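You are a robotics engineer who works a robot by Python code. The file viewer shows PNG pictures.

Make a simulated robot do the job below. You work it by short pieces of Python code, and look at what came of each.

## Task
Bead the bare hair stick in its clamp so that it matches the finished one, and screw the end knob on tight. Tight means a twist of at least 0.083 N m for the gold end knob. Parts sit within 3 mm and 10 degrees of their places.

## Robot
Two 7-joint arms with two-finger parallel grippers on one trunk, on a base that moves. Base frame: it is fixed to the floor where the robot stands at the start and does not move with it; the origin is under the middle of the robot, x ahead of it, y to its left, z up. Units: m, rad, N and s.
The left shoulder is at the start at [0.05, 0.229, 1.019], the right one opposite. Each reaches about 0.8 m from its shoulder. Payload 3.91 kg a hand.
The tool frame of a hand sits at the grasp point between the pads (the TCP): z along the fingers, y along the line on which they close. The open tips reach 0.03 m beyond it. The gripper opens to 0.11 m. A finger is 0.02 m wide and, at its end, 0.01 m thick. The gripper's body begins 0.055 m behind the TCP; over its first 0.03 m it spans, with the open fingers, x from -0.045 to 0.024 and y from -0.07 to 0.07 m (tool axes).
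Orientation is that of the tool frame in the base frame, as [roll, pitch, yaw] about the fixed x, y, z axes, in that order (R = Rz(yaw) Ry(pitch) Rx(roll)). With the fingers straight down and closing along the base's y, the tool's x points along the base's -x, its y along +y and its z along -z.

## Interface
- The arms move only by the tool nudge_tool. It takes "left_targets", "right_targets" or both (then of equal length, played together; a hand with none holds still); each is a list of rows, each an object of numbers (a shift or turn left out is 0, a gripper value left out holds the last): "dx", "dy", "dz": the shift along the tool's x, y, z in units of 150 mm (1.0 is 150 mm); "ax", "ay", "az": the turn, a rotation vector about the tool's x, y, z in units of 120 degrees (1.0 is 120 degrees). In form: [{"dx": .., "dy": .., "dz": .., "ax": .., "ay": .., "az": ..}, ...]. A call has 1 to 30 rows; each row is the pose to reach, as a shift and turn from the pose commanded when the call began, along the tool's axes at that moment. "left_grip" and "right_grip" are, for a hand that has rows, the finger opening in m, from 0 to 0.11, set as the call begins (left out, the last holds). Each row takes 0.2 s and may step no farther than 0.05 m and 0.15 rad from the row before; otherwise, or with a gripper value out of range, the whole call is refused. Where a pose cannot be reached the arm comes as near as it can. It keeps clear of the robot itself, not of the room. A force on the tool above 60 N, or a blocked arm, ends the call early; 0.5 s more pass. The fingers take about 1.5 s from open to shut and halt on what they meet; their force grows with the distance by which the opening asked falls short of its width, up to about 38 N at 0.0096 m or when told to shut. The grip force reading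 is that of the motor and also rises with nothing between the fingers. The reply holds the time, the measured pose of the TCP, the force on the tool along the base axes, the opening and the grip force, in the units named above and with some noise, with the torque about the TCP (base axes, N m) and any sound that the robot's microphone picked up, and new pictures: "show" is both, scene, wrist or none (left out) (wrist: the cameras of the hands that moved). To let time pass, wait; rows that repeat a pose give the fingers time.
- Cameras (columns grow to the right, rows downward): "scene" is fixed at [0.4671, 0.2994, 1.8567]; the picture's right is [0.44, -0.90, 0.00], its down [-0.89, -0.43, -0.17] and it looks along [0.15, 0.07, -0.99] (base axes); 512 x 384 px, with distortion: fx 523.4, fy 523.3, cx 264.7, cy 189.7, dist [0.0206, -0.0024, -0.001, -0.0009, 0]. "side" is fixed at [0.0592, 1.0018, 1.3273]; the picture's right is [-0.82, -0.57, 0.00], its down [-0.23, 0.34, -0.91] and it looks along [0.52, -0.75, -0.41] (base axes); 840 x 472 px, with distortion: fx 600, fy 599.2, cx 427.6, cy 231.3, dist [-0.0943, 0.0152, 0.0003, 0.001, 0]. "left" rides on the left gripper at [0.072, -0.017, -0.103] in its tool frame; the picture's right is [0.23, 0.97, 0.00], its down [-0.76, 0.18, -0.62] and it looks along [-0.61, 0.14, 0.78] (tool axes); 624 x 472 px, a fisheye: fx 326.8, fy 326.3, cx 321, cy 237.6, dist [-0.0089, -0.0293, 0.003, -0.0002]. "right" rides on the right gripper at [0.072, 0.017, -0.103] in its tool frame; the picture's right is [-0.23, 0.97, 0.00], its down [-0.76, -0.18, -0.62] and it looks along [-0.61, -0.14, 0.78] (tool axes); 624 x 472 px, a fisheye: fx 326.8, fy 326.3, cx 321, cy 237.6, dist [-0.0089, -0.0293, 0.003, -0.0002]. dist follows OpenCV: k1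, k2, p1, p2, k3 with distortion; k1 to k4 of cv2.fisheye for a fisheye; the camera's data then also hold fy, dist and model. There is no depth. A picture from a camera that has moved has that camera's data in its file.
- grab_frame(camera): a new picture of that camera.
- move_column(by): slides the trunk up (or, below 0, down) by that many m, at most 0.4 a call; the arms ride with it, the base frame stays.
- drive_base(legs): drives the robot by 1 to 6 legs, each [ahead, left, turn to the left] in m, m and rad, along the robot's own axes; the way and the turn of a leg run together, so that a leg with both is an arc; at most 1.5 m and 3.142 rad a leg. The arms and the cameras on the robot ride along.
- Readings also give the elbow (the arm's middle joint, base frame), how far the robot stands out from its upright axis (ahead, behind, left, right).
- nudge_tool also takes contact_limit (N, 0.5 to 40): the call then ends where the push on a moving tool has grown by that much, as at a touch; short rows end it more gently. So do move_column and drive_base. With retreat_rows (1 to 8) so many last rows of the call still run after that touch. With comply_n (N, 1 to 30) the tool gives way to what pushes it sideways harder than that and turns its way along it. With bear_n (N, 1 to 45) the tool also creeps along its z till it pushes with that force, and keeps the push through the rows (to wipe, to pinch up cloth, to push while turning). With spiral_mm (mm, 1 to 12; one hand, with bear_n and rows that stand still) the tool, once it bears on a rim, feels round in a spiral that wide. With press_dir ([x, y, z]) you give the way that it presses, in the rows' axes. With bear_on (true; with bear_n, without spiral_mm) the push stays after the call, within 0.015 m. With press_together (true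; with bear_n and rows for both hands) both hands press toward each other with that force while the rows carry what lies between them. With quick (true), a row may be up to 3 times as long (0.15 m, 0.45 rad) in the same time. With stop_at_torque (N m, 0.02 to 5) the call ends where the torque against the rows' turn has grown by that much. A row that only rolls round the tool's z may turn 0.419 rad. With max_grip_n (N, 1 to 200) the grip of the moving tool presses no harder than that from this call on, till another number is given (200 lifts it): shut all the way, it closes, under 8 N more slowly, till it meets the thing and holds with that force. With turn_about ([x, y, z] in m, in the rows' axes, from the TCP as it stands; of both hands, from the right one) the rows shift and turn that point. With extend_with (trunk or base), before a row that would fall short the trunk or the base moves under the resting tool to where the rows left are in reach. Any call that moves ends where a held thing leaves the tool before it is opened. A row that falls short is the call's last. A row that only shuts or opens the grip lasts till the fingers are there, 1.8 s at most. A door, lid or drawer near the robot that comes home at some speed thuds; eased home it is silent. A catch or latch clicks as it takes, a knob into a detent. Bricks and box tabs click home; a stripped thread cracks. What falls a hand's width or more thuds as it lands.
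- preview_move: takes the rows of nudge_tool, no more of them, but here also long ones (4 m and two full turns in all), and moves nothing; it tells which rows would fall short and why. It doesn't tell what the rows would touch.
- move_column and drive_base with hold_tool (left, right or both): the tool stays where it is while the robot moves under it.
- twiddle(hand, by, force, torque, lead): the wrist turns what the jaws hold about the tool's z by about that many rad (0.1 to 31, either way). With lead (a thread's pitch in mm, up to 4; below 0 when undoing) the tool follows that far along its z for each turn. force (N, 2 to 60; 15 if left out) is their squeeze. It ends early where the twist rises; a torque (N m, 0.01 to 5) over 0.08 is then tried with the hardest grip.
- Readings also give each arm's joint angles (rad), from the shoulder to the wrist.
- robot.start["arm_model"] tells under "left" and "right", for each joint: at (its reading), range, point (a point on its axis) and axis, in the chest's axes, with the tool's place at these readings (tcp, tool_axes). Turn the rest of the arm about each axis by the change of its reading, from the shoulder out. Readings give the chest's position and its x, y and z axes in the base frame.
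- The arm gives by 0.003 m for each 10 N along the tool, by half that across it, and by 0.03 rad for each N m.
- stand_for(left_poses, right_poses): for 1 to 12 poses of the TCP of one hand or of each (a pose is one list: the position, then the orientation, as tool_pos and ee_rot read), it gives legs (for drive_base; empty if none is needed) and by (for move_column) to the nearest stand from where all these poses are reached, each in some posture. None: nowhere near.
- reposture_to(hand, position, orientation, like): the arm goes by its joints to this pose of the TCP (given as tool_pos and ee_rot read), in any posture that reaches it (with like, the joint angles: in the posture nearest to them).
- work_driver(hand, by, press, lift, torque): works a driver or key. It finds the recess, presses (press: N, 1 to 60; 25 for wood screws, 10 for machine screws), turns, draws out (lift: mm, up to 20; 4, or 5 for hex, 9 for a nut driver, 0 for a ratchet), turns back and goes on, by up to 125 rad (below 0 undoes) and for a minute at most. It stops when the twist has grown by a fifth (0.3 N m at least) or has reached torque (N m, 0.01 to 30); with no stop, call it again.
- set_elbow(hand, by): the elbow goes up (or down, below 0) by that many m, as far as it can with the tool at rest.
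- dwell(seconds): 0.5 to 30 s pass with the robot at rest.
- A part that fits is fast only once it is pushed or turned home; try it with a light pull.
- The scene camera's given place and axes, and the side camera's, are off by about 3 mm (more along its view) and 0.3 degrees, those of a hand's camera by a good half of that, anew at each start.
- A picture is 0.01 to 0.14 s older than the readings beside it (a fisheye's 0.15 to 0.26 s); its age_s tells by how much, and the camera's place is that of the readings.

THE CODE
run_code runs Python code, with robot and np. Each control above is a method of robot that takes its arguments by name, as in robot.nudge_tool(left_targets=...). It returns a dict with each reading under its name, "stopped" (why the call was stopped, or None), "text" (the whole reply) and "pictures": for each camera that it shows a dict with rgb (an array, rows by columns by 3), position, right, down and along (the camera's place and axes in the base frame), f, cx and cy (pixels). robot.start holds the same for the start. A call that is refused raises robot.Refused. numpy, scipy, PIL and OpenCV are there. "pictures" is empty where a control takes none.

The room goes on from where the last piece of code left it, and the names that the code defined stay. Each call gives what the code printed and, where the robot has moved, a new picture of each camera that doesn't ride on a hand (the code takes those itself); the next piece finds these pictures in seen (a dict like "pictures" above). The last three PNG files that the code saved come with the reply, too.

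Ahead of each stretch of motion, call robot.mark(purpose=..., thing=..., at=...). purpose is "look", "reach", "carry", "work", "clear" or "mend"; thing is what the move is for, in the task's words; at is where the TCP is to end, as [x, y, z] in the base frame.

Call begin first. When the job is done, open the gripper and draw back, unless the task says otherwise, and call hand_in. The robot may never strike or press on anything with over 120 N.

Request:
begin()

```text
The code runs in /workdir/runs/start0.
t: 0.0
left_tool_pos: [0.2887, 0.2998, 1.1743]
left_ee_rot: [-3.141, 0.0, 3.141]
left_wrist_force: [0.0, -0.4, -0.1]
left_moment: [-0.03, -0.01, 0.01]
left_finger_gap: 0.1099
left_grasp_force: 0.1
left_joint angles: [0.038, 2.327, 0.66, 1.733, -0.632, 1.937, -2.534]
left_elbow: [0.0559, 0.4478, 1.2402]
right_tool_pos: [0.2822, 0.0531, 1.1756]
right_ee_rot: [3.14, 0.0, 3.141]
right_wrist_force: [-0.3, -0.3, 0.3]
right_moment: [-0.04, 0.05, 0.0]
right_finger_gap: 0.1099
right_grasp_force: 0.1
right_joint angles: [2.279, 0.009, -1.201, 1.333, -0.894, 2.011, -1.522]
right_elbow: [0.2842, -0.2124, 1.2245]
trunk travel left (down, up): [-0.239, 0.264]
robot x, y, heading: [-0.005, 0.0011, -0.0]
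stands out: [0.349, 0.295, 0.521, 0.295]
chest position: [-0.001, 0.0002, 1.0192]
chest axes: [[1.0, 0.0, 0.0], [0.0, 1.0, 0.0], [0.0, 0.0, 1.0]]
at 0 s; pictures: scene, side
```

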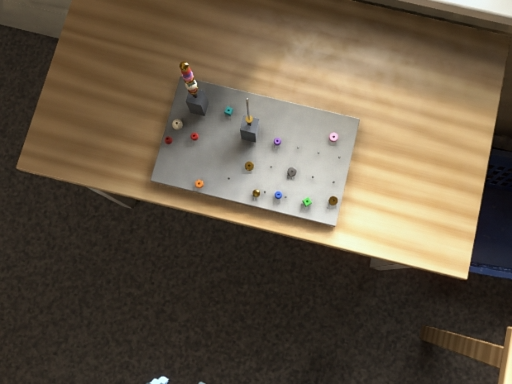

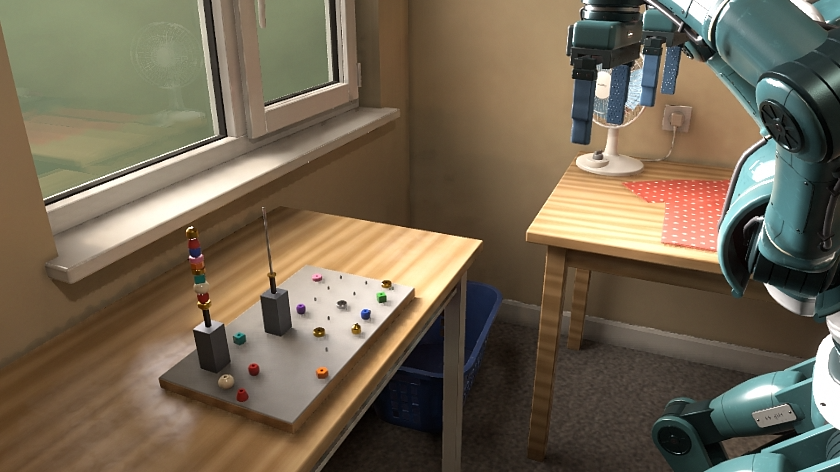

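```python
from PIL import Image
import cv2
print(robot.start.keys())
print(robot.start['arm_model'])
P={}
for c in ['scene','side','left','right']:
    r=robot.grab_frame(camera=c)
    p=r['pictures'][c]; P[c]=p
    print(c,{k:v for k,v in p.items() if k!='rgb'})
def crop(p,box,s,name):
    im=Image.fromarray(np.asarray(p['rgb'] if isinstance(p,dict) else p).astype(np.uint8)).crop(box)
    im=im.resize((int(im.width*s),int(im.height*s)),Image.LANCZOS); im.save(name)
crop(P['scene'],(140,50,370,235),5,'a.png')
crop(P['side'],(150,195,430,435),4.5,'b.png')
Image.fromarray(np.hstack([P['left']['rgb'],P['right']['rgb']])).save('c.png')
```

```text
dict_keys(['stopped', 'text', 't', 'left_tool_pos', 'left_ee_rot', 'left_wrist_force', 'left_moment', 'left_finger_gap', 'left_grasp_force', 'left_joint angles', 'left_elbow', 'right_tool_pos', 'right_ee_rot', 'right_wrist_force', 'right_moment', 'right_finger_gap', 'right_grasp_force', 'right_joint angles', 'right_elbow', 'trunk travel left (down, up)', 'robot x, y, heading', 'stands out', 'chest position', 'chest axes', 'pictures', 'arm_model'])
{'left': {'at': [0.03805, 2.326, 0.65956, 1.73364, -0.63216, 1.93732, -2.53457], 'range': [[-1.15192, 2.96706], [-0.40143, 2.56563], [-2.56563, 2.56563], [0.03491, 2.51327], [-2.86234, 2.86234], [-2.00713, 2.00713], [-3.00197, 3.00197]], 'point': [[0.05, 0.1646, 0.0], [0.05, 0.229, 0.0], [0.0476, 0.2967, 0.0637], [0.0574, 0.4463, 0.2219], [0.133, 0.4082, 0.2713], [0.2894, 0.2996, 0.3445], [0.2894, 0.2996, 0.2895]], 'axis': [[0.0, -1.0, 0.0], [0.9993, 0.0, 0.0381], [0.0261, -0.7281, -0.685], [0.6342, 0.5417, -0.5517], [-0.7667, 0.5325, -0.3585], [0.5705, 0.8213, 0.0], [-0.0001, 0.0001, 1.0]], 'slides': [False, False, False, False, False, False, False], 'tcp': [0.2894, 0.2995, 0.1545], 'tool_axes':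 [[-1.0, 0.0, -0.0001], [0.0, 1.0, -0.0001], [0.0001, -0.0001, -1.0]]}, 'right': {'at': [2.27992, 0.00908, -1.20044, 1.33326, -0.89378, 2.00992, -1.52193], 'range': [[-1.15192, 2.96706], [-0.40143, 2.56563], [-2.56563, 2.56563], [0.03491, 2.51327], [-2.86234, 2.86234], [-2.00713, 2.00713], [-3.00197, 3.00197]], 'point': [[0.05, -0.1646, 0.0], [0.05, -0.229, 0.0], [0.1206, -0.2298, 0.0606], [0.2807, -0.2132, 0.2074], [0.2923, -0.131, 0.2596], [0.2833, 0.0534, 0.3465], [0.2832, 0.0534, 0.2915]], 'axis': [[0.0, -1.0, 0.0], [0.6511, 0.0, -0.759], [0.7589, -0.0091, 0.6511], [-0.6095, -0.3619, 0.7054], [-0.0442, 0.9038, 0.4256], [-0.9988, -0.0489, 0.0001], [-0.0001, 0.0004, -1.0]], 'slides': [False, False, False, False, False, False, False], 'tcp': [0.2832, 0.0535, 0.1565], 'tool_axes': [[-1.0, -0.0001, 0.0001], [-0.0001, 1.0, 0.0004], [-0.0001, 0.0004, -1.0]]}}
scene {'position': array([0.4671, 0.2994, 1.8567]), 'right': array([ 0.4369, -0.8995,  0.    ]), 'down': array([-0.8865, -0.4305, -0.1699]), 'along': array([ 0.1528,  0.0742, -0.9855]), 'f': 523.4, 'cx': 264.7, 'cy': 189.7, 'fy': 523.3, 'dist': array([ 0.0206, -0.0024, -0.001 , -0.0009,  0.    ]), 'model': 'radial', 'age_s': 0.088}
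side {'position': array([0.0592, 1.0018, 1.3273]), 'right': array([-0.8239, -0.5667,  0.    ]), 'down': array([-0.2306,  0.3352, -0.9135]), 'along': array([ 0.5177, -0.7526, -0.4069]), 'f': 600.0, 'cx': 427.6, 'cy': 231.3, 'fy': 599.2, 'dist': array([-0.0943,  0.0152,  0.0003,  0.001 ,  0.    ]), 'model': 'radial', 'age_s': 0.067}
left {'position': array([0.2167, 0.2844, 1.2753]), 'right': array([-0.2257,  0.9742,  0.001 ]), 'down': array([0.7618, 0.1759, 0.6234]), 'along': array([ 0.6071,  0.1414, -0.7819]), 'f': 326.8, 'cx': 321.0, 'cy': 237.6, 'fy': 326.3, 'dist': array([-0.0089, -0.0293,  0.003 , -0.0002]), 'model': 'fisheye', 'age_s': 0.203}
right {'position': array([0.211 , 0.0701, 1.2792]), 'right': array([2.287e-01, 9.735e-01, 6.000e-04]), 'down': array([ 0.7624, -0.1795,  0.6218]), 'along': array([ 0.6053, -0.1418, -0.7832]), 'f': 326.8, 'cx': 321.0, 'cy': 237.6, 'fy': 326.3, 'dist': array([-0.0089, -0.0293,  0.003 , -0.0002]), 'model': 'fisheye', 'age_s': 0.224}
at 0 s; pictures: a.png, b.png, c.png
```

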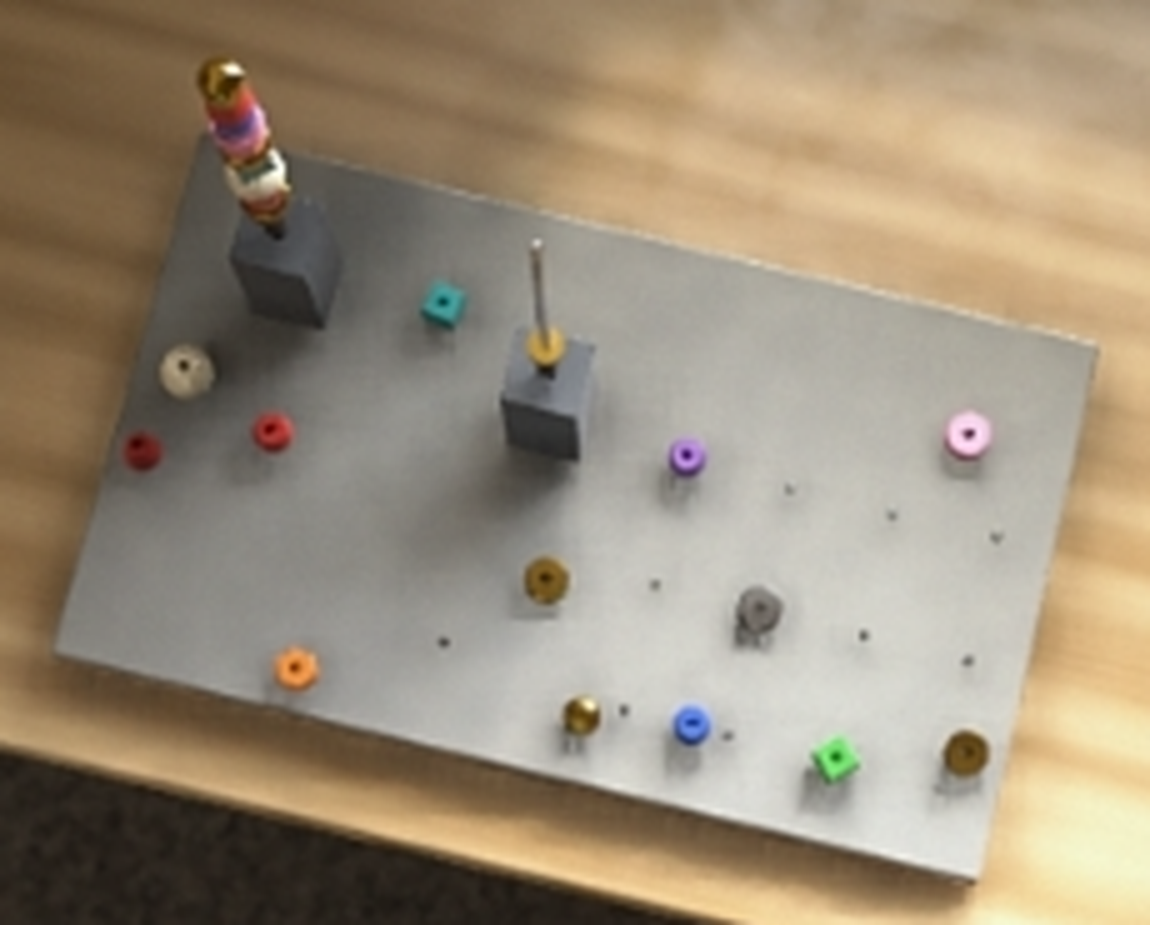

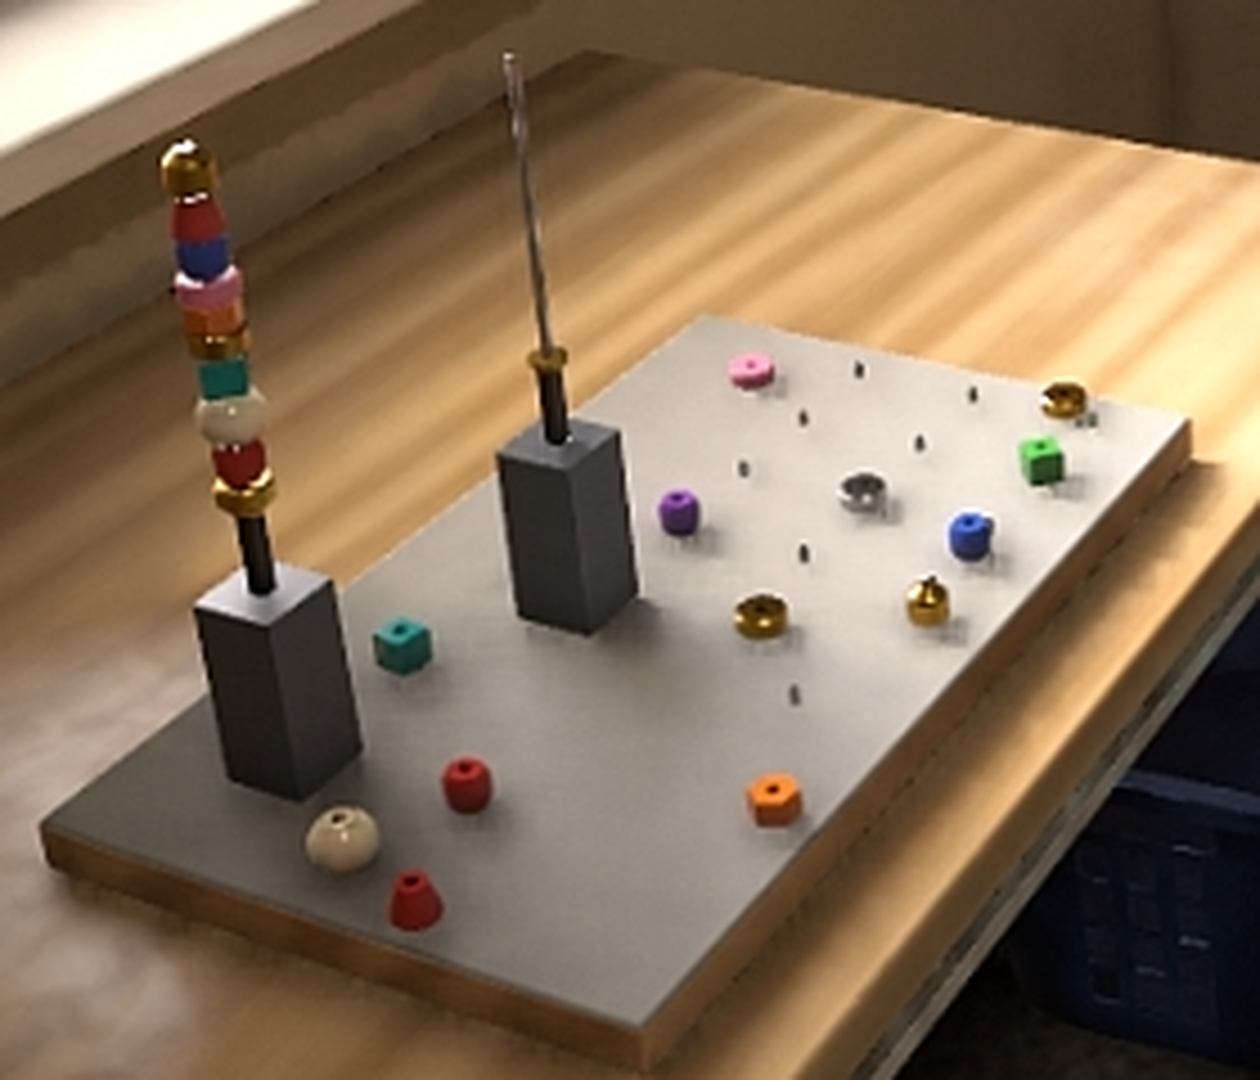

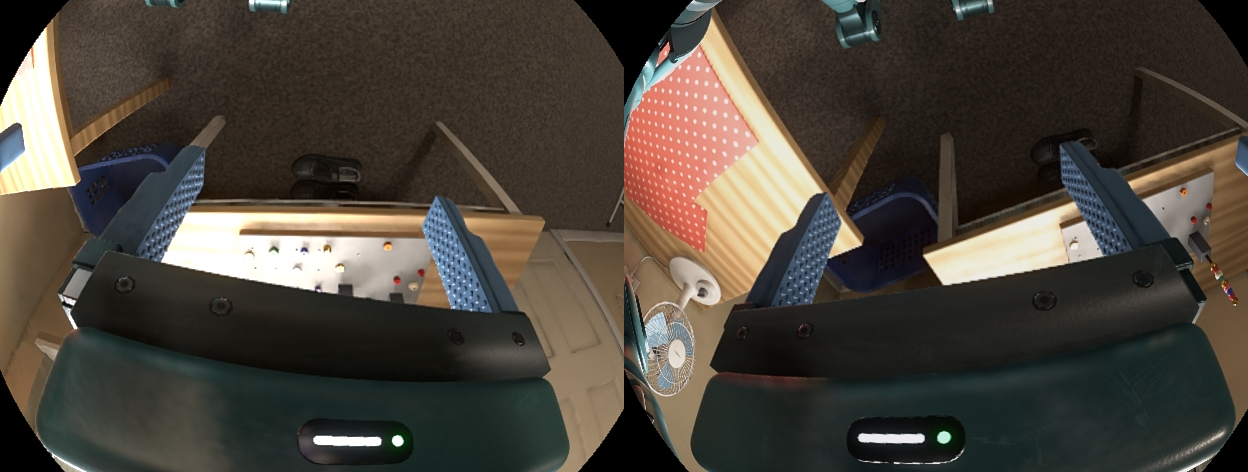

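```python
def avg(c,n=8):
    ims=[]
    for i in range(n):
        p=robot.grab_frame(camera=c)['pictures'][c]; ims.append(p['rgb'].astype(float))
    p=dict(p); p['rgb']=np.clip(np.mean(ims,0)+.5,0,255).astype(np.uint8); return p
S0=avg('side',12); C0=avg('scene',12)
def ray(p,u,v):
    K=np.array([[p['f'],0,p['cx']],[0,p.get('fy',p['f']),p['cy']],[0,0,1.]])
    pt=np.array([[[u,v]]],float)
    if p['model']=='fisheye': q=cv2.fisheye.undistortPoints(pt,K,np.array(p['dist'],float))[0,0]
    else: q=cv2.undistortPoints(pt,K,np.array(p['dist'],float))[0,0]
    d=q[0]*np.array(p['right'])+q[1]*np.array(p['down'])+np.array(p['along'])
    return np.array(p['position'],float),d/np.linalg.norm(d)
def proj(p,X):
    X=np.atleast_2d(X).astype(float)
    R=np.array([p['right'],p['down'],p['along']]); Xc=(X-p['position'])@R.T
    K=np.array([[p['f'],0,p['cx']],[0,p.get('fy',p['f']),p['cy']],[0,0,1.]])
    if p['model']=='fisheye': o,_=cv2.fisheye.projectPoints(Xc[:,None,:],np.zeros(3),np.zeros(3),K,np.array(p['dist'],float))
    else: o,_=cv2.projectPoints(Xc[:,None,:],np.zeros(3),np.zeros(3),K,np.array(p['dist'],float))
    return o[:,0].squeeze()
def tri(rays):
    A=np.zeros((3,3));b=np.zeros(3)
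    for o,d in rays:
        M=np.eye(3)-np.outer(d,d);A+=M;b+=M@o
    X=np.linalg.solve(A,b)
    return X,[round(float(np.linalg.norm(np.cross(X-o,d)))*1000,2) for o,d in rays]
def onz(p,u,v,z):
    o,d=ray(p,u,v); return o+d*(z-o[2])/d[2]
np.set_printoptions(precision=4,suppress=True)
a=lambda x,y:(140+(x+.5)/5-.5,50+(y+.5)/5-.5)
b=lambda x,y:(150+(x+.5)/4.5-.5,195+(y+.5)/4.5-.5)
pts={'teal':((443,303),(402,645)),'cream':((187,371),(342,840)),'redcone':((143,451),(415,902)),'redbarrel':((273,432),(467,785)),'orange':((296,668),(775,800)),
'gold1':((546,581),(761,615)),'knob':((581,716),(928,603)),'blue':((691,725),(970,536)),'green':((836,759),(1041,460)),'gold2':((966,753),(1064,400)),'silver':((759,609),(862,492)),'purple':((687,457),(679,513)),'pink':((968,435),(751,371)),
'tip':((537,243),(510,56)),'collar':((546,346),(547,360)),'fknob':((222,80),(188,168)),
'bc1':((55,652),(641,1029)),'bc2':((976,879),(1190,419)),'bc3':((1098,346),(704,315)),'bc4':((203,133),(41,823))}
W={}
for k,(u,v) in pts.items():
    X,e=tri([ray(C0,*a(*u)),ray(S0,*b(*v))]);W[k]=X;print(k,X,e)
crop(S0,(170,215,240,335),10,'a.png')
crop(S0,(200,320,350,415),8,'b.png')
crop(S0,(285,265,405,345),10,'c.png')
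print(robot.grab_frame(camera='side')['t'])
```

```text
teal [0.7515 0.5231 0.7922] [0.7, 0.7]
cream [0.678  0.6069 0.7935] [0.09, 0.09]
redcone [0.6403 0.6093 0.7884] [0.59, 0.59]
redbarrel [0.6705 0.5627 0.7912] [0.1, 0.1]
orange [0.585  0.5084 0.7894] [0.23, 0.23]
gold1 [0.6639 0.4319 0.7889] [0.27, 0.27]
knob [0.6186 0.3934 0.7904] [0.0, 0.0]
blue [0.6347 0.3507 0.7911] [0.18, 0.18]
green [0.6482 0.291  0.7908] [0.01, 0.01]
gold2 [0.6743 0.2436 0.788 ] [0.21, 0.21]
silver [0.692  0.3468 0.7887] [0.21, 0.21]
purple [0.7367 0.4015 0.791 ] [0.34, 0.34]
pink [0.7978 0.2994 0.7883] [0.24, 0.24]
tip [0.7298 0.4606 0.9991] [0.09, 0.09]
collar [0.7291 0.4607 0.8851] [0.07, 0.07]
fknob [0.7338 0.5833 1.0025] [0.1, 0.1]
bc1 [0.5484 0.6037 0.7819] [0.33, 0.33]
bc2 [0.6295 0.2176 0.7813] [0.37, 0.37]
bc3 [0.8593 0.266  0.7826] [0.11, 0.11]
bc4 [0.7774 0.6526 0.7833] [0.03, 0.03]
Traceback (most recent call last):
  File "code2", line 43, in <module>
    print(robot.grab_frame(camera='side')['t'])
          ~~~~~~~~~~~~~~~~~~~~~~~~~~~~~~~^^^^^
KeyError: 't'
at 0 s; pictures: a.png, b.png, c.png
```

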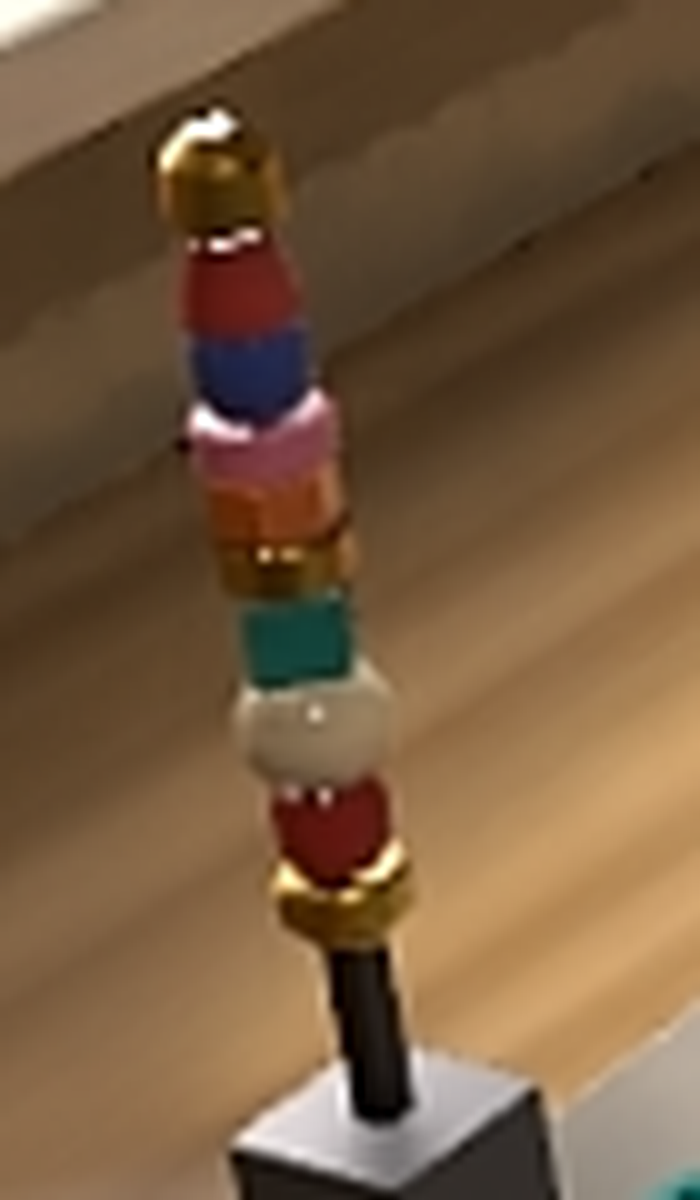

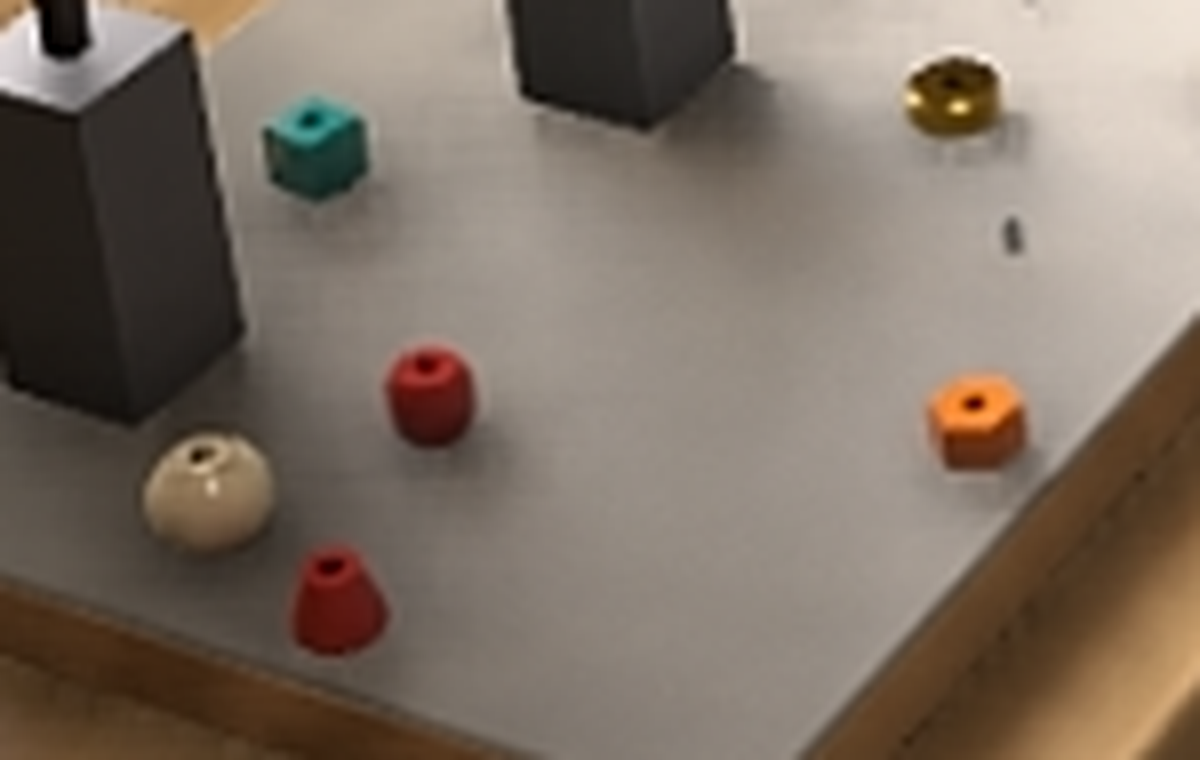

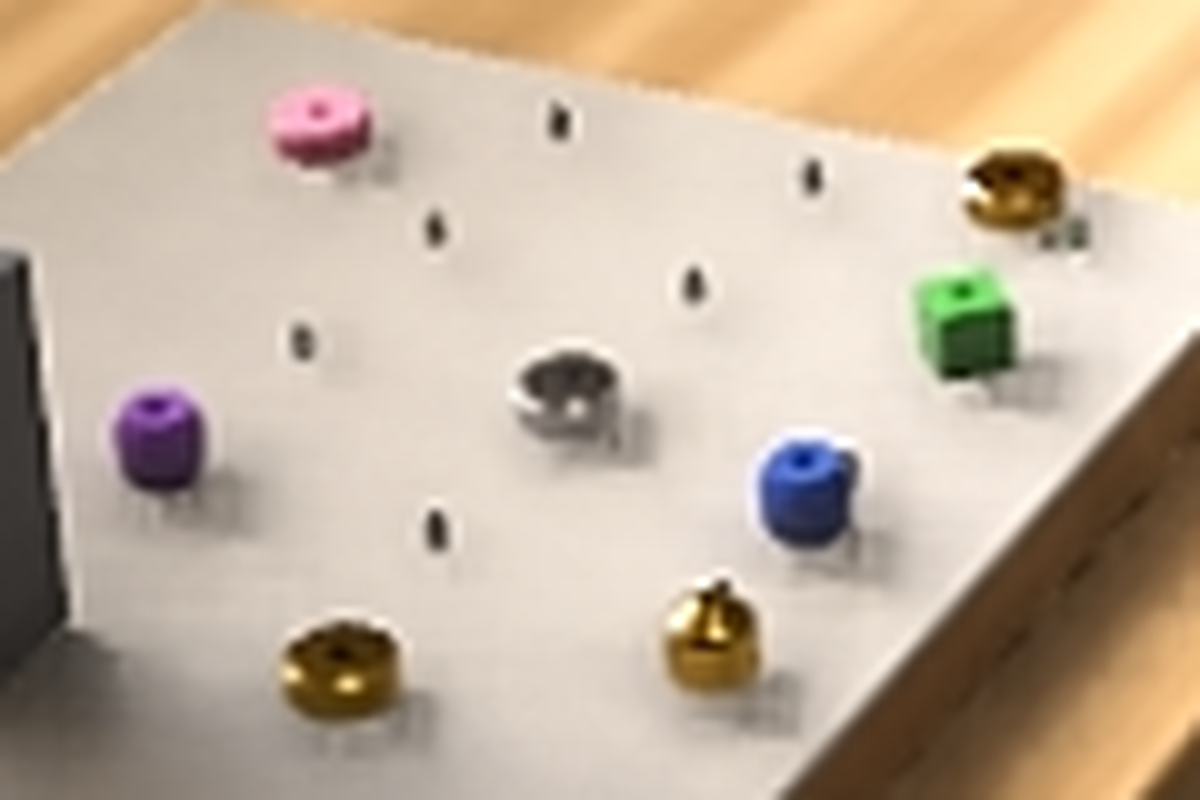

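```python
from scipy.spatial.transform import Rotation as Rot
from PIL import ImageDraw
def RR(e): return Rot.from_euler('xyz',e).as_matrix()
def cropd(p,box,s,name=None,pts=None,lines=None,gamma=1.0):
    rgb=p['rgb']
    if gamma!=1: rgb=(255*(rgb/255.)**gamma).astype(np.uint8)
    im=Image.fromarray(rgb).crop(box); im=im.resize((int(im.width*s),int(im.height*s)),Image.BICUBIC)
    d=ImageDraw.Draw(im)
    f=lambda q:((q[0]+.5-box[0])*s-.5,(q[1]+.5-box[1])*s-.5)
    for X in (pts if pts is not None else []):
        x,y=f(proj(p,X)); d.line([x-5,y,x+5,y],fill=(0,255,0)); d.line([x,y-5,x,y+5],fill=(0,255,0))
    for L in (lines or []):
        d.line([f(q) for q in proj(p,np.array(L))],fill=(0,255,0))
    if name: im.save(name)
    return im
st=robot.start
T=np.array(st['left_tool_pos']);R=RR(st['left_ee_rot'])
def boxl(T,R,x0,x1,y0,y1,z0,z1):
    L=[]
    for z in (z0,z1): L.append([T+R@np.array(q) for q in [(x0,y0,z),(x1,y0,z),(x1,y1,z),(x0,y1,z),(x0,y0,z)]])
    for x in (x0,x1):
        for y in (y0,y1): L.append([T+R@np.array((x,y,z0)),T+R@np.array((x,y,z1))])
    return L
cropd(S0,(545,0,715,160),7,'a.png',pts=[T,P['left']['position'],P['right']['position']],lines=boxl(T,R,-.045,.024,-.07,.07,-.055,-.085),gamma=.6)
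for k,(u,v) in {'tl':((17,170),None),'tr':((467,277),(482,240)),'t2':((511,330),None)}.items():
    if v: print(k,tri([ray(C0,*u),ray(S0,*v)]))
    else: print(k,onz(C0,*u,0.766))
print('t2 corner',onz(S0,527,232,0.75),'leg',onz(C0,428,334,0),onz(S0,538,458,0))
print('legs',onz(C0,135,203,0),onz(C0,372,264,0))
print('shoes',onz(P['left'],293,160,0),onz(P['left'],360,163,0))
cropd(P['left'],(0,0,624,472),2,'b.png',gamma=.7)
```

```text
tl [0.4451 0.8713 0.766 ]
tr (array([ 0.653 , -0.0737,  0.7613]), [1.92, 1.92])
t2 [ 0.5948 -0.1899  0.766 ]
t2 corner [ 0.5979 -0.1958  0.75  ] leg [ 0.5477 -0.2841  0.    ] [ 0.5409 -0.2756  0.    ]
legs [0.5087 0.8354 0.    ] [ 0.6813 -0.0155  0.    ]
shoes [0.8199 0.3025 0.    ] [0.7683 0.5858 0.    ]
at 0 s; pictures: a.png, b.png
```

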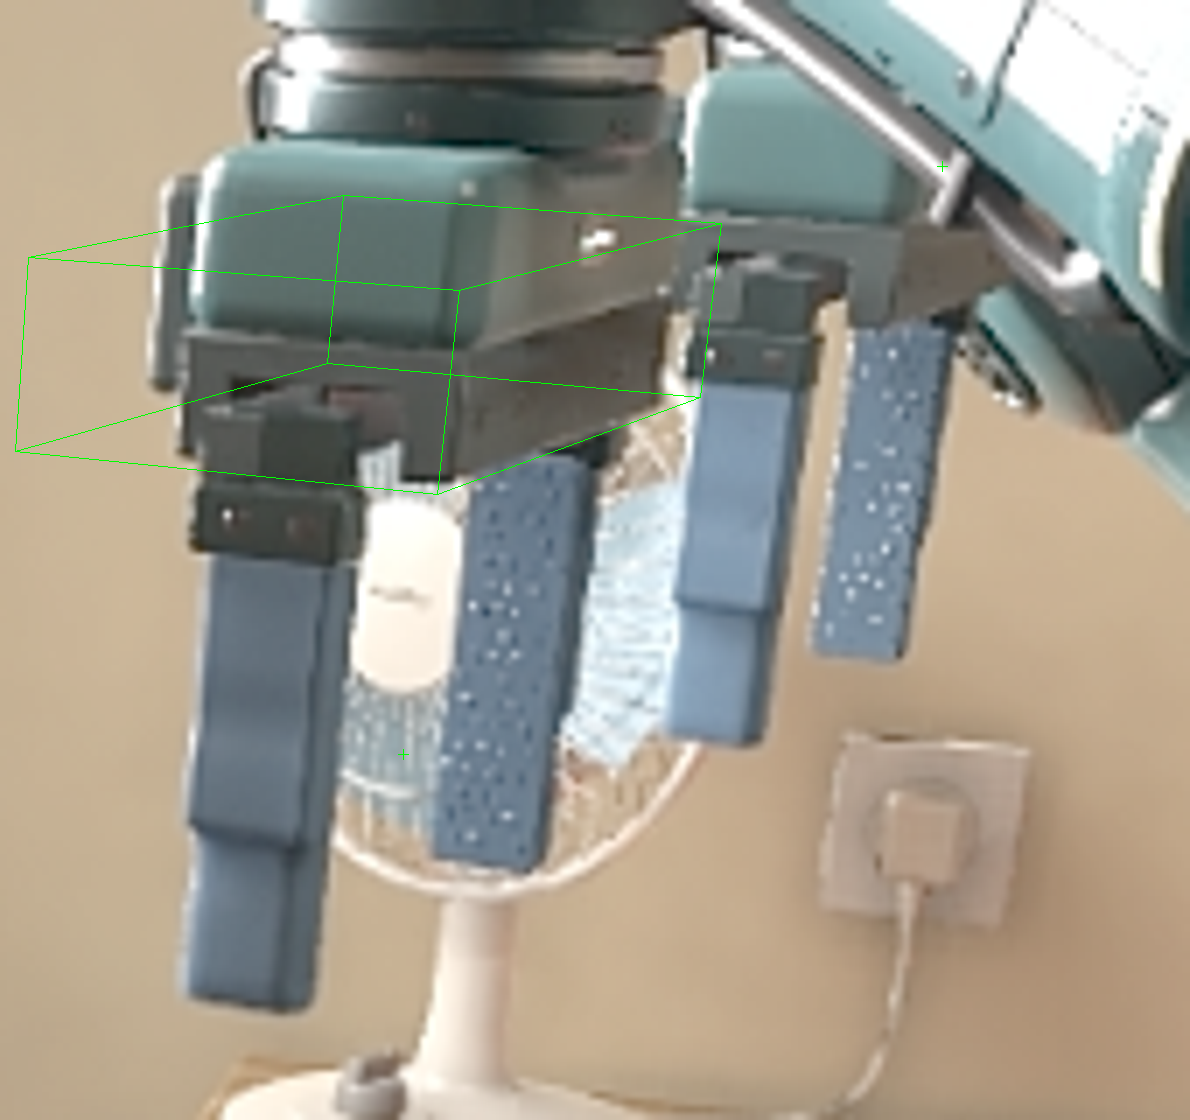

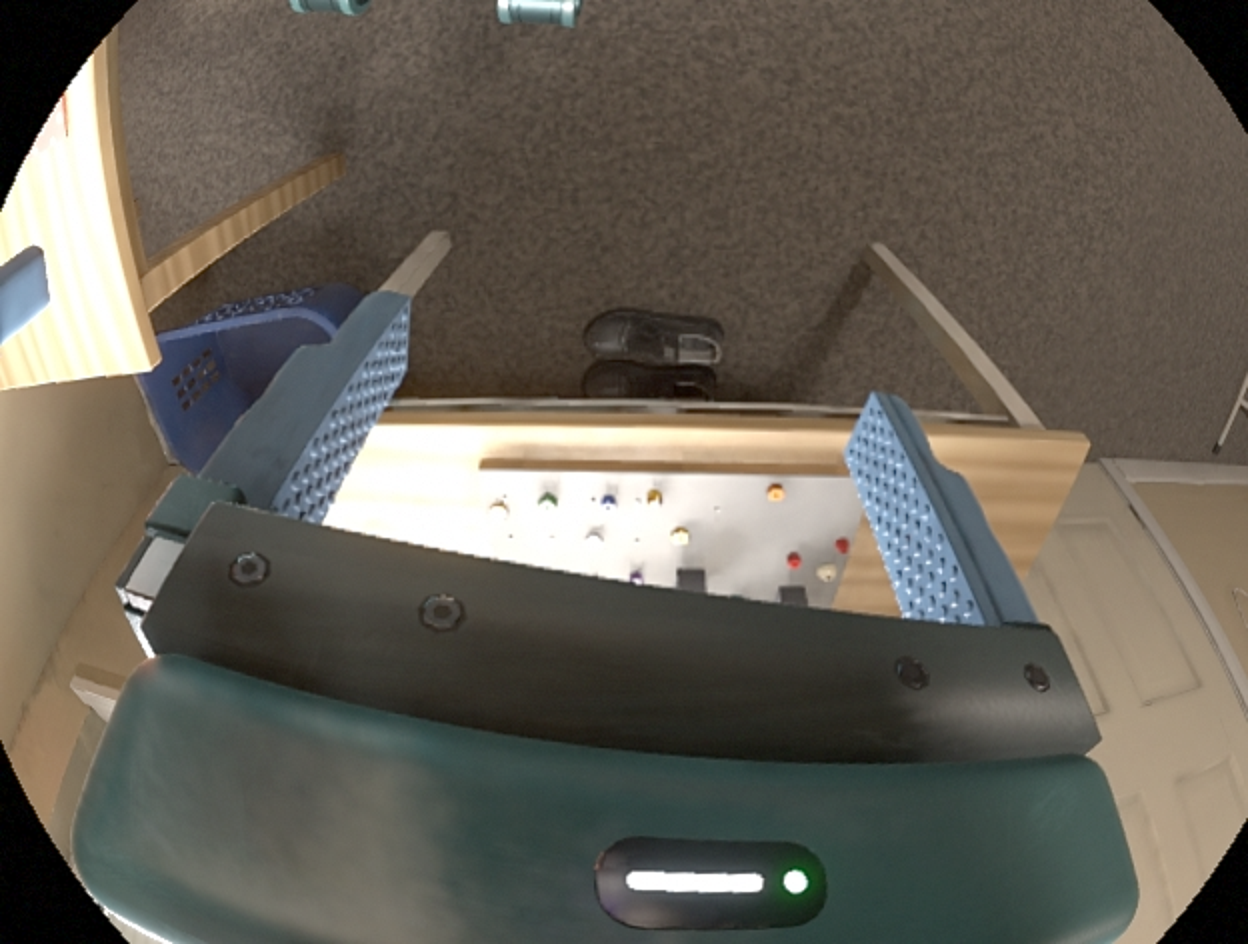

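```python
for q in [(527,232),(620,240),(718,250)]: print(onz(S0,*q,0.755))
for q in [(158/2,365/2),(130/2,250/2),(115/2,60/2)]: print('L',onz(P['left'],*q,0.755))
for q in [(862-624,245),(760-624,110),(712-624,20)]: print('R',onz(P['right'],*q,0.755))
for i in range(4):
    r=robot.grab_frame(camera='left'); p=r['pictures']['left']; print(p['position'],p['along'],p['right'])
print(r.keys(), r['text'])
poses=[[*W[k][:2],0.815,np.pi,0,np.pi+0.2] for k in ['gold1','redbarrel','cream','teal','gold2','orange','pink','blue','redcone','knob']]+[[0.7295,0.4606,1.07,np.pi,0,np.pi+.2]]
print(robot.stand_for(left_poses=poses))
cropd(P['right'],(0,0,624,472),2,'b.png',gamma=.7)
cropd(S0,(500,0,840,472),2.5,'a.png',gamma=.7)
```

```text
[ 0.5932 -0.1854  0.755 ]
[ 0.3967 -0.2661  0.755 ]
[ 0.1946 -0.3399  0.755 ]
L [ 0.5889 -0.1804  0.755 ]
L [ 0.4501 -0.2017  0.755 ]
L [ 0.238  -0.2284  0.755 ]
R [ 0.5952 -0.2018  0.755 ]
R [ 0.253  -0.2824  0.755 ]
R [ 0.0325 -0.3184  0.755 ]
[0.2167 0.2844 1.2753] [ 0.6071  0.1414 -0.7819] [-0.2257  0.9742  0.001 ]
[0.2167 0.2844 1.2753] [ 0.6071  0.1414 -0.7819] [-0.2257  0.9742  0.001 ]
[0.2167 0.2844 1.2753] [ 0.6071  0.1414 -0.7819] [-0.2257  0.9742  0.001 ]
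[0.2167 0.2844 1.2753] [ 0.6071  0.1414 -0.7819] [-0.2257  0.9742  0.001 ]
dict_keys(['stopped', 'text', 'taken', 'pictures']) taken
{'stopped': None, 'text': 'legs: [[0.3, 0.075, 0.0]]\nby: 0.0', 'legs': [[0.3, 0.075, 0.0]], 'by': 0.0, 'pictures': {}}
at 0 s; pictures: scene, side, b.png, a.png
```

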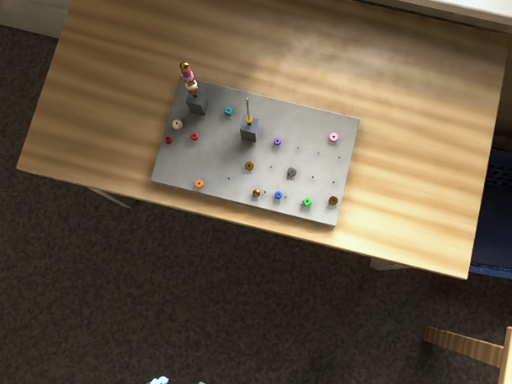

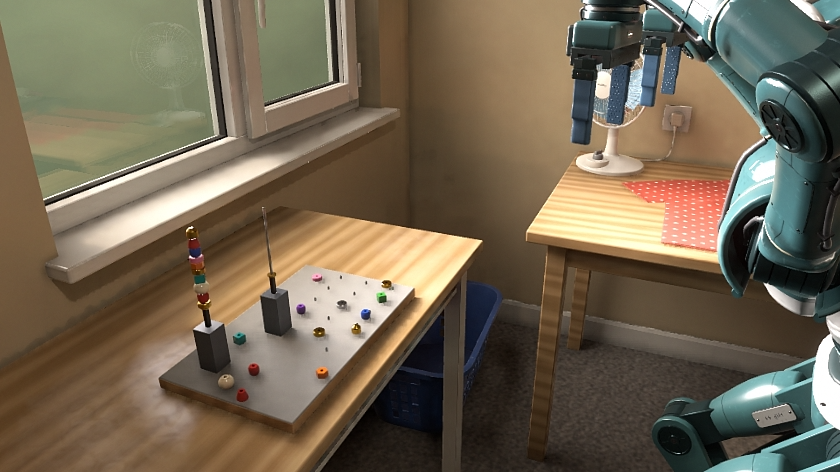

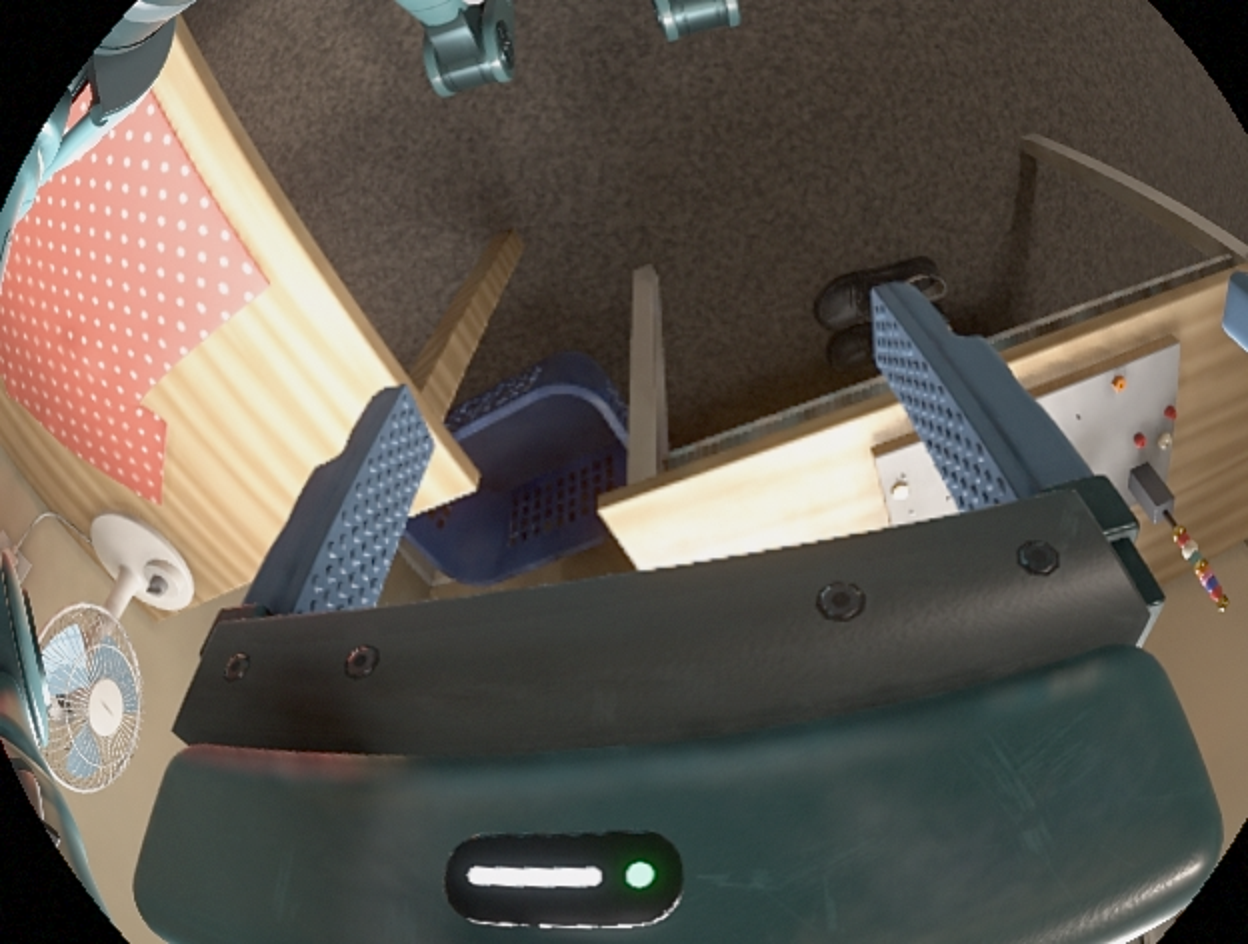

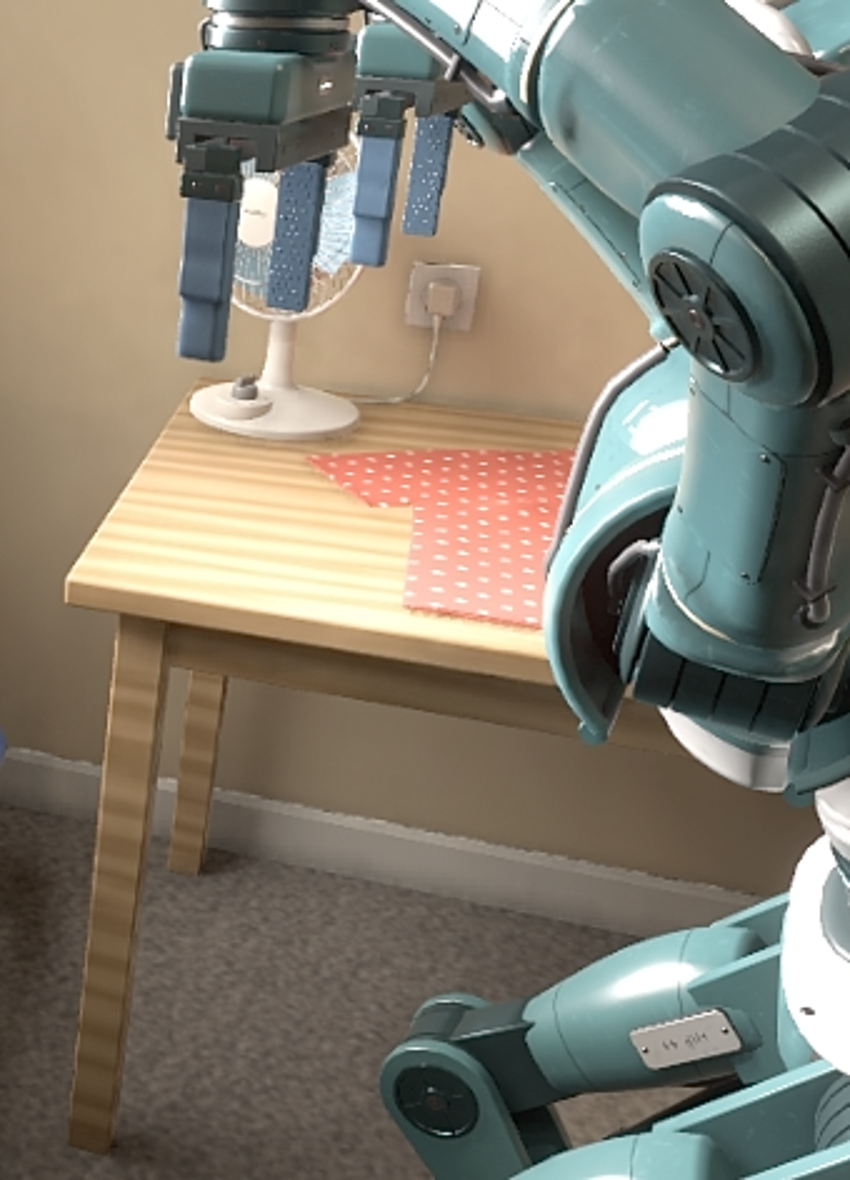

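```python
from scipy.optimize import least_squares
AM=robot.start['arm_model']['left']
def fk(q):
    Rr=np.eye(3);t=np.zeros(3);pts=[]
    for i in range(7):
        p=np.array(AM['point'][i]);ax=np.array(AM['axis'][i]);ax=ax/np.linalg.norm(ax)
        pts.append(Rr@p+t)
        Ri=Rot.from_rotvec(ax*(q[i]-AM['at'][i])).as_matrix()
        t=Rr@(p-Ri@p)+t;Rr=Rr@Ri
    return Rr@np.array(AM['tcp'])+t,Rr@np.array(AM['tool_axes']).T,pts
def ORI(phi,lean=0):
    # tool x at azimuth phi (deg); lean>0: fingers point toward phi, camera on top
    ph=np.radians(phi);l=np.radians(lean)
    h=np.array([np.cos(ph),np.sin(ph),0]);up=np.array([0,0,1.])
    z=h*np.sin(l)-up*np.cos(l);x=h*np.cos(l)+up*np.sin(l)
    return np.column_stack([x,np.cross(z,x),z])
lo,hi=np.array(AM['range']).T
def ik(T,R,chest,q0):
    def f(q):
        p,Rq,_=fk(q)
        return np.r_[(p+chest-T)*100,Rot.from_matrix(Rq@R.T).as_rotvec()*30,0.1*((2*q-lo-hi)/(hi-lo))**3]
    s=least_squares(f,np.clip(q0,lo+.01,hi-.01),bounds=(lo,hi));return s.x,np.abs(s.fun[:6]).max(),fk(s.x)[2][3]+chest
for dz in (0,.15):
  ch=np.array([.25,.12,1.019+dz]);print(dz)
  for k,phi,l in [('gold1',-25,0),('tip',-25,0),('tip',0,28),('collar',0,28),('cream',0,28),('teal',-80,0),('pink',-25,0),('orange',0,28),('blue',0,28),('gold2',-25,0)]:
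    R=ORI(phi,l);T=W[k]-R[:,2]*.025+([0,0,.03] if k=='tip' else 0)
    q0=np.array(AM['at']);q0[6]=0
    q,e,el=ik(T,R,ch,q0);print(k,phi,l,q.round(2),round(e,3),el)
```

```text
0
gold1 -25 0 [-0.78  2.23  0.49  1.96 -1.26  1.06  0.27] 0.0 [0.4508 0.5889 1.1464]
tip -25 0 [-0.6   2.39  0.75  1.37 -0.93  1.66 -0.07] 0.0 [0.4458 0.5509 1.2047]
tip 0 28 [-0.31  2.13  0.65  1.84 -1.26  1.26  0.6 ] 0.0 [0.3688 0.6061 1.1793]
collar 0 28 [-0.46  2.06  0.42  2.05 -1.57  0.93  0.8 ] 0.0 [0.3834 0.6193 1.1474]
cream 0 28 [ 0.32  1.8  -0.61  1.93 -1.62  0.76  0.32] 0.0 [0.2966 0.6534 1.0811]
teal -80 0 [-0.93  2.3   0.49  1.45 -1.04  1.11 -1.15] 0.0 [0.4825 0.5737 1.1318]
pink -25 0 [-1.15  2.57  0.91  1.53 -1.18  1.13  0.32] 2.167 [0.5504 0.5045 1.1171]
orange 0 28 [ 0.83  1.92 -1.14  2.44 -1.99  0.83  0.78] 0.001 [0.2391 0.6463 1.0857]
blue 0 28 [-0.8   2.22  0.53  2.48 -2.17  0.96  1.65] 0.001 [0.4515 0.5907 1.1421]
gold2 -25 0 [-1.15  2.57  1.02  1.92 -1.33  1.15  0.76] 0.613 [0.5503 0.5035 1.1189]
0.15
gold1 -25 0 [-1.15  2.46  0.33  1.81 -1.35  0.59  0.36] 0.001 [0.5312 0.5396 1.2512]
tip -25 0 [-0.76  2.3   0.62  1.62 -1.06  1.3   0.02] 0.0 [0.4597 0.5727 1.3138]
tip 0 28 [-0.47  2.06  0.41  2.05 -1.59  0.92  0.81] 0.0 [0.3855 0.619  1.2967]
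collar 0 28 [-0.87  2.16  0.33  2.02 -2.08  0.59  1.23] 0.0 [0.4475 0.6039 1.2679]
cream 0 28 [ 0.32  1.5  -0.87  1.75 -1.99  0.58  0.44] 0.0 [0.324  0.6571 1.1376]
teal -80 0 [-1.15  2.57  0.12  1.41 -0.61  0.59 -1.37] 1.521 [0.5468 0.5158 1.2571]
pink -25 0 [-1.15  2.57  0.58  1.68 -1.22  0.7   0.36] 6.295 [0.5498 0.5086 1.2619]
orange 0 28 [ 0.45  1.62 -1.26  2.21 -2.68  0.64  1.21] 0.001 [0.3068 0.6596 1.1691]
blue 0 28 [-1.15  2.57  0.26  2.27 -2.82  0.76  2.32] 1.569 [0.548  0.5134 1.2582]
gold2 -25 0 [-1.15  2.57  0.63  2.   -1.51  0.7   0.8 ] 5.277 [0.55   0.508  1.2625]
at 0 s; pictures: none, as the robot has not moved
```

```python
for dz,q00 in ((0,[1.2,.8,-1.2,1.7,-1.2,1.2,0]),(.12,[1.2,.8,-1.2,1.7,-1.2,1.2,0])):
  ch=np.array([.24,.12,1.019+dz]);print(dz)
  for k,phi,l in [('gold1',-25,0),('tip',-25,0),('tip',0,28),('collar',0,28),('cream',0,28),('teal',-80,0),('teal',10,55),('tip',10,55),('pink',-25,0),('orange',0,28),('blue',0,28),('gold2',-25,0)]:
    R=ORI(phi,l);T=W[k]-R[:,2]*.025+([0,0,.03] if k=='tip' else 0)
    q,e,el=ik(T,R,ch,np.array(q00));print(k,phi,l,q.round(2),round(e,3),el)
```

```text
0
gold1 -25 0 [ 1.6   1.15 -1.66  1.92 -1.58  1.51  0.33] 0.0 [0.4337 0.6244 1.0219]
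tip -25 0 [ 2.27  0.84 -1.94  1.32 -1.17  1.84  0.01] 0.0 [0.4633 0.5678 1.1554]
tip 0 28 [ 2.1   1.16 -1.57  1.81 -1.55  1.61  0.65] 0.0 [0.4125 0.6253 1.0908]
collar 0 28 [ 1.6   1.29 -1.42  2.01 -1.81  1.36  0.73] 0.0 [0.3935 0.6418 1.0254]
cream 0 28 [ 0.23  1.78 -0.5   1.9  -1.62  0.78  0.32] 0.0 [0.295  0.6544 1.0758]
teal -80 0 [ 1.62  1.04 -1.68  1.39 -1.54  1.51 -1.05] 0.0 [0.4632 0.6068 1.0251]
teal 10 55 [ 0.01  1.11 -0.11  2.1  -2.69  1.01  0.85] 0.0 [0.311  0.6257 0.8794]
tip 10 55 [ 1.83  1.34 -1.34  2.21 -2.06  1.42  1.03] 0.0 [0.3764 0.6461 1.0464]
pink -25 0 [ 1.65  0.53 -1.76  1.3  -1.47  1.45  0.32] 0.0 [0.5668 0.4888 1.0373]
orange 0 28 [ 0.78  1.89 -1.08  2.42 -1.98  0.84  0.78] 0.0 [0.2397 0.6486 1.0838]
blue 0 28 [ 1.38  1.19 -1.53  2.44 -2.19  1.39  1.3 ] 0.001 [0.4217 0.6293 0.9939]
gold2 -25 0 [ 1.7   0.62 -1.78  1.85 -1.51  1.41  0.78] 0.0 [0.5515 0.5141 1.049 ]
0.12
gold1 -25 0 [ 1.21  1.1  -1.55  1.82 -1.81  1.32  0.32] 0.0 [0.4394 0.6155 1.0827]
tip -25 0 [ 1.98  0.98 -1.82  1.54 -1.35  1.67  0.1 ] 0.0 [0.464  0.5966 1.2093]
tip 0 28 [ 1.7   1.28 -1.45  1.99 -1.76  1.41  0.72] 0.0 [0.3966 0.6404 1.155 ]
collar 0 28 [ 1.16  1.28 -1.31  2.01 -2.08  1.14  0.8 ] 0.0 [0.3891 0.641  1.101 ]
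cream 0 28 [ 0.37  1.53 -0.85  1.78 -1.92  0.65  0.4 ] 0.0 [0.3128 0.6581 1.1172]
teal -80 0 [ 1.28  0.98 -1.56  1.3  -1.67  1.31 -1.07] 0.0 [0.4706 0.5961 1.0859]
teal 10 55 [-0.08  0.34  0.22  1.88 -2.86  0.9   0.09] 0.001 [0.2874 0.4566 0.8476]
tip 10 55 [ 1.24  1.41 -1.16  2.33 -2.43  1.23  1.2 ] 0.0 [0.3559 0.6522 1.1245]
pink -25 0 [ 1.37  0.49 -1.68  1.19 -1.66  1.32  0.29] 0.0 [0.5672 0.4763 1.0802]
orange 0 28 [ 0.57  1.67 -1.28  2.26 -2.52  0.68  1.09] 0.001 [0.2892 0.6594 1.1511]
blue 0 28 [ 0.86  1.11 -1.42  2.28 -2.61  1.25  1.31] 0.0 [0.4098 0.618  1.0401]
gold2 -25 0 [ 1.37  0.6  -1.75  1.75 -1.8   1.32  0.76] 0.0 [0.5515 0.5065 1.0814]
at 0 s; pictures: none, as the robot has not moved
```

```python
robot.mark(purpose="reach",thing="gold disc bead",at=[0.529,0.42,1.174])
r=robot.drive_base(legs=[[0.24,0.12,0.0]])
print(r['text'])
last=r
L1=robot.grab_frame(camera='left')['pictures']['left']
print(L1['position'])
cropd(L1,(160,60,480,320),4,'a.png')
```

```text
t: 2.2
left_tool_pos: [0.5309, 0.4213, 1.1737]
left_ee_rot: [-3.141, 0.0, -3.14]
left_wrist_force: [-0.4, -1.1, -0.8]
left_moment: [0.02, 0.03, 0.01]
left_finger_gap: 0.1099
left_grasp_force: 0.1
left_joint angles: [0.038, 2.327, 0.66, 1.733, -0.632, 1.937, -2.534]
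left_elbow: [0.2977, 0.5684, 1.2404]
right_tool_pos: [0.5239, 0.1739, 1.175]
right_ee_rot: [3.14, 0.0, -3.14]
right_wrist_force: [0.7, 0.9, 0.4]
right_moment: [0.02, 0.03, -0.02]
right_finger_gap: 0.1099
right_grasp_force: 0.1
right_joint angles: [2.279, 0.009, -1.201, 1.333, -0.894, 2.011, -1.522]
right_elbow: [0.522, -0.0922, 1.2258]
trunk travel left (down, up): [-0.239, 0.264]
robot x, y, heading: [0.2413, 0.1179, 0.001]
stands out: [0.349, 0.295, 0.521, 0.295]
chest position: [0.2408, 0.1197, 1.0182]
chest axes: [[1.0, 0.0015, -0.0002], [-0.0015, 1.0, -0.0001], [0.0002, 0.0001, 1.0]]
[0.4573 0.4032 1.2768]
at 2 s; pictures: scene, side, a.png
```

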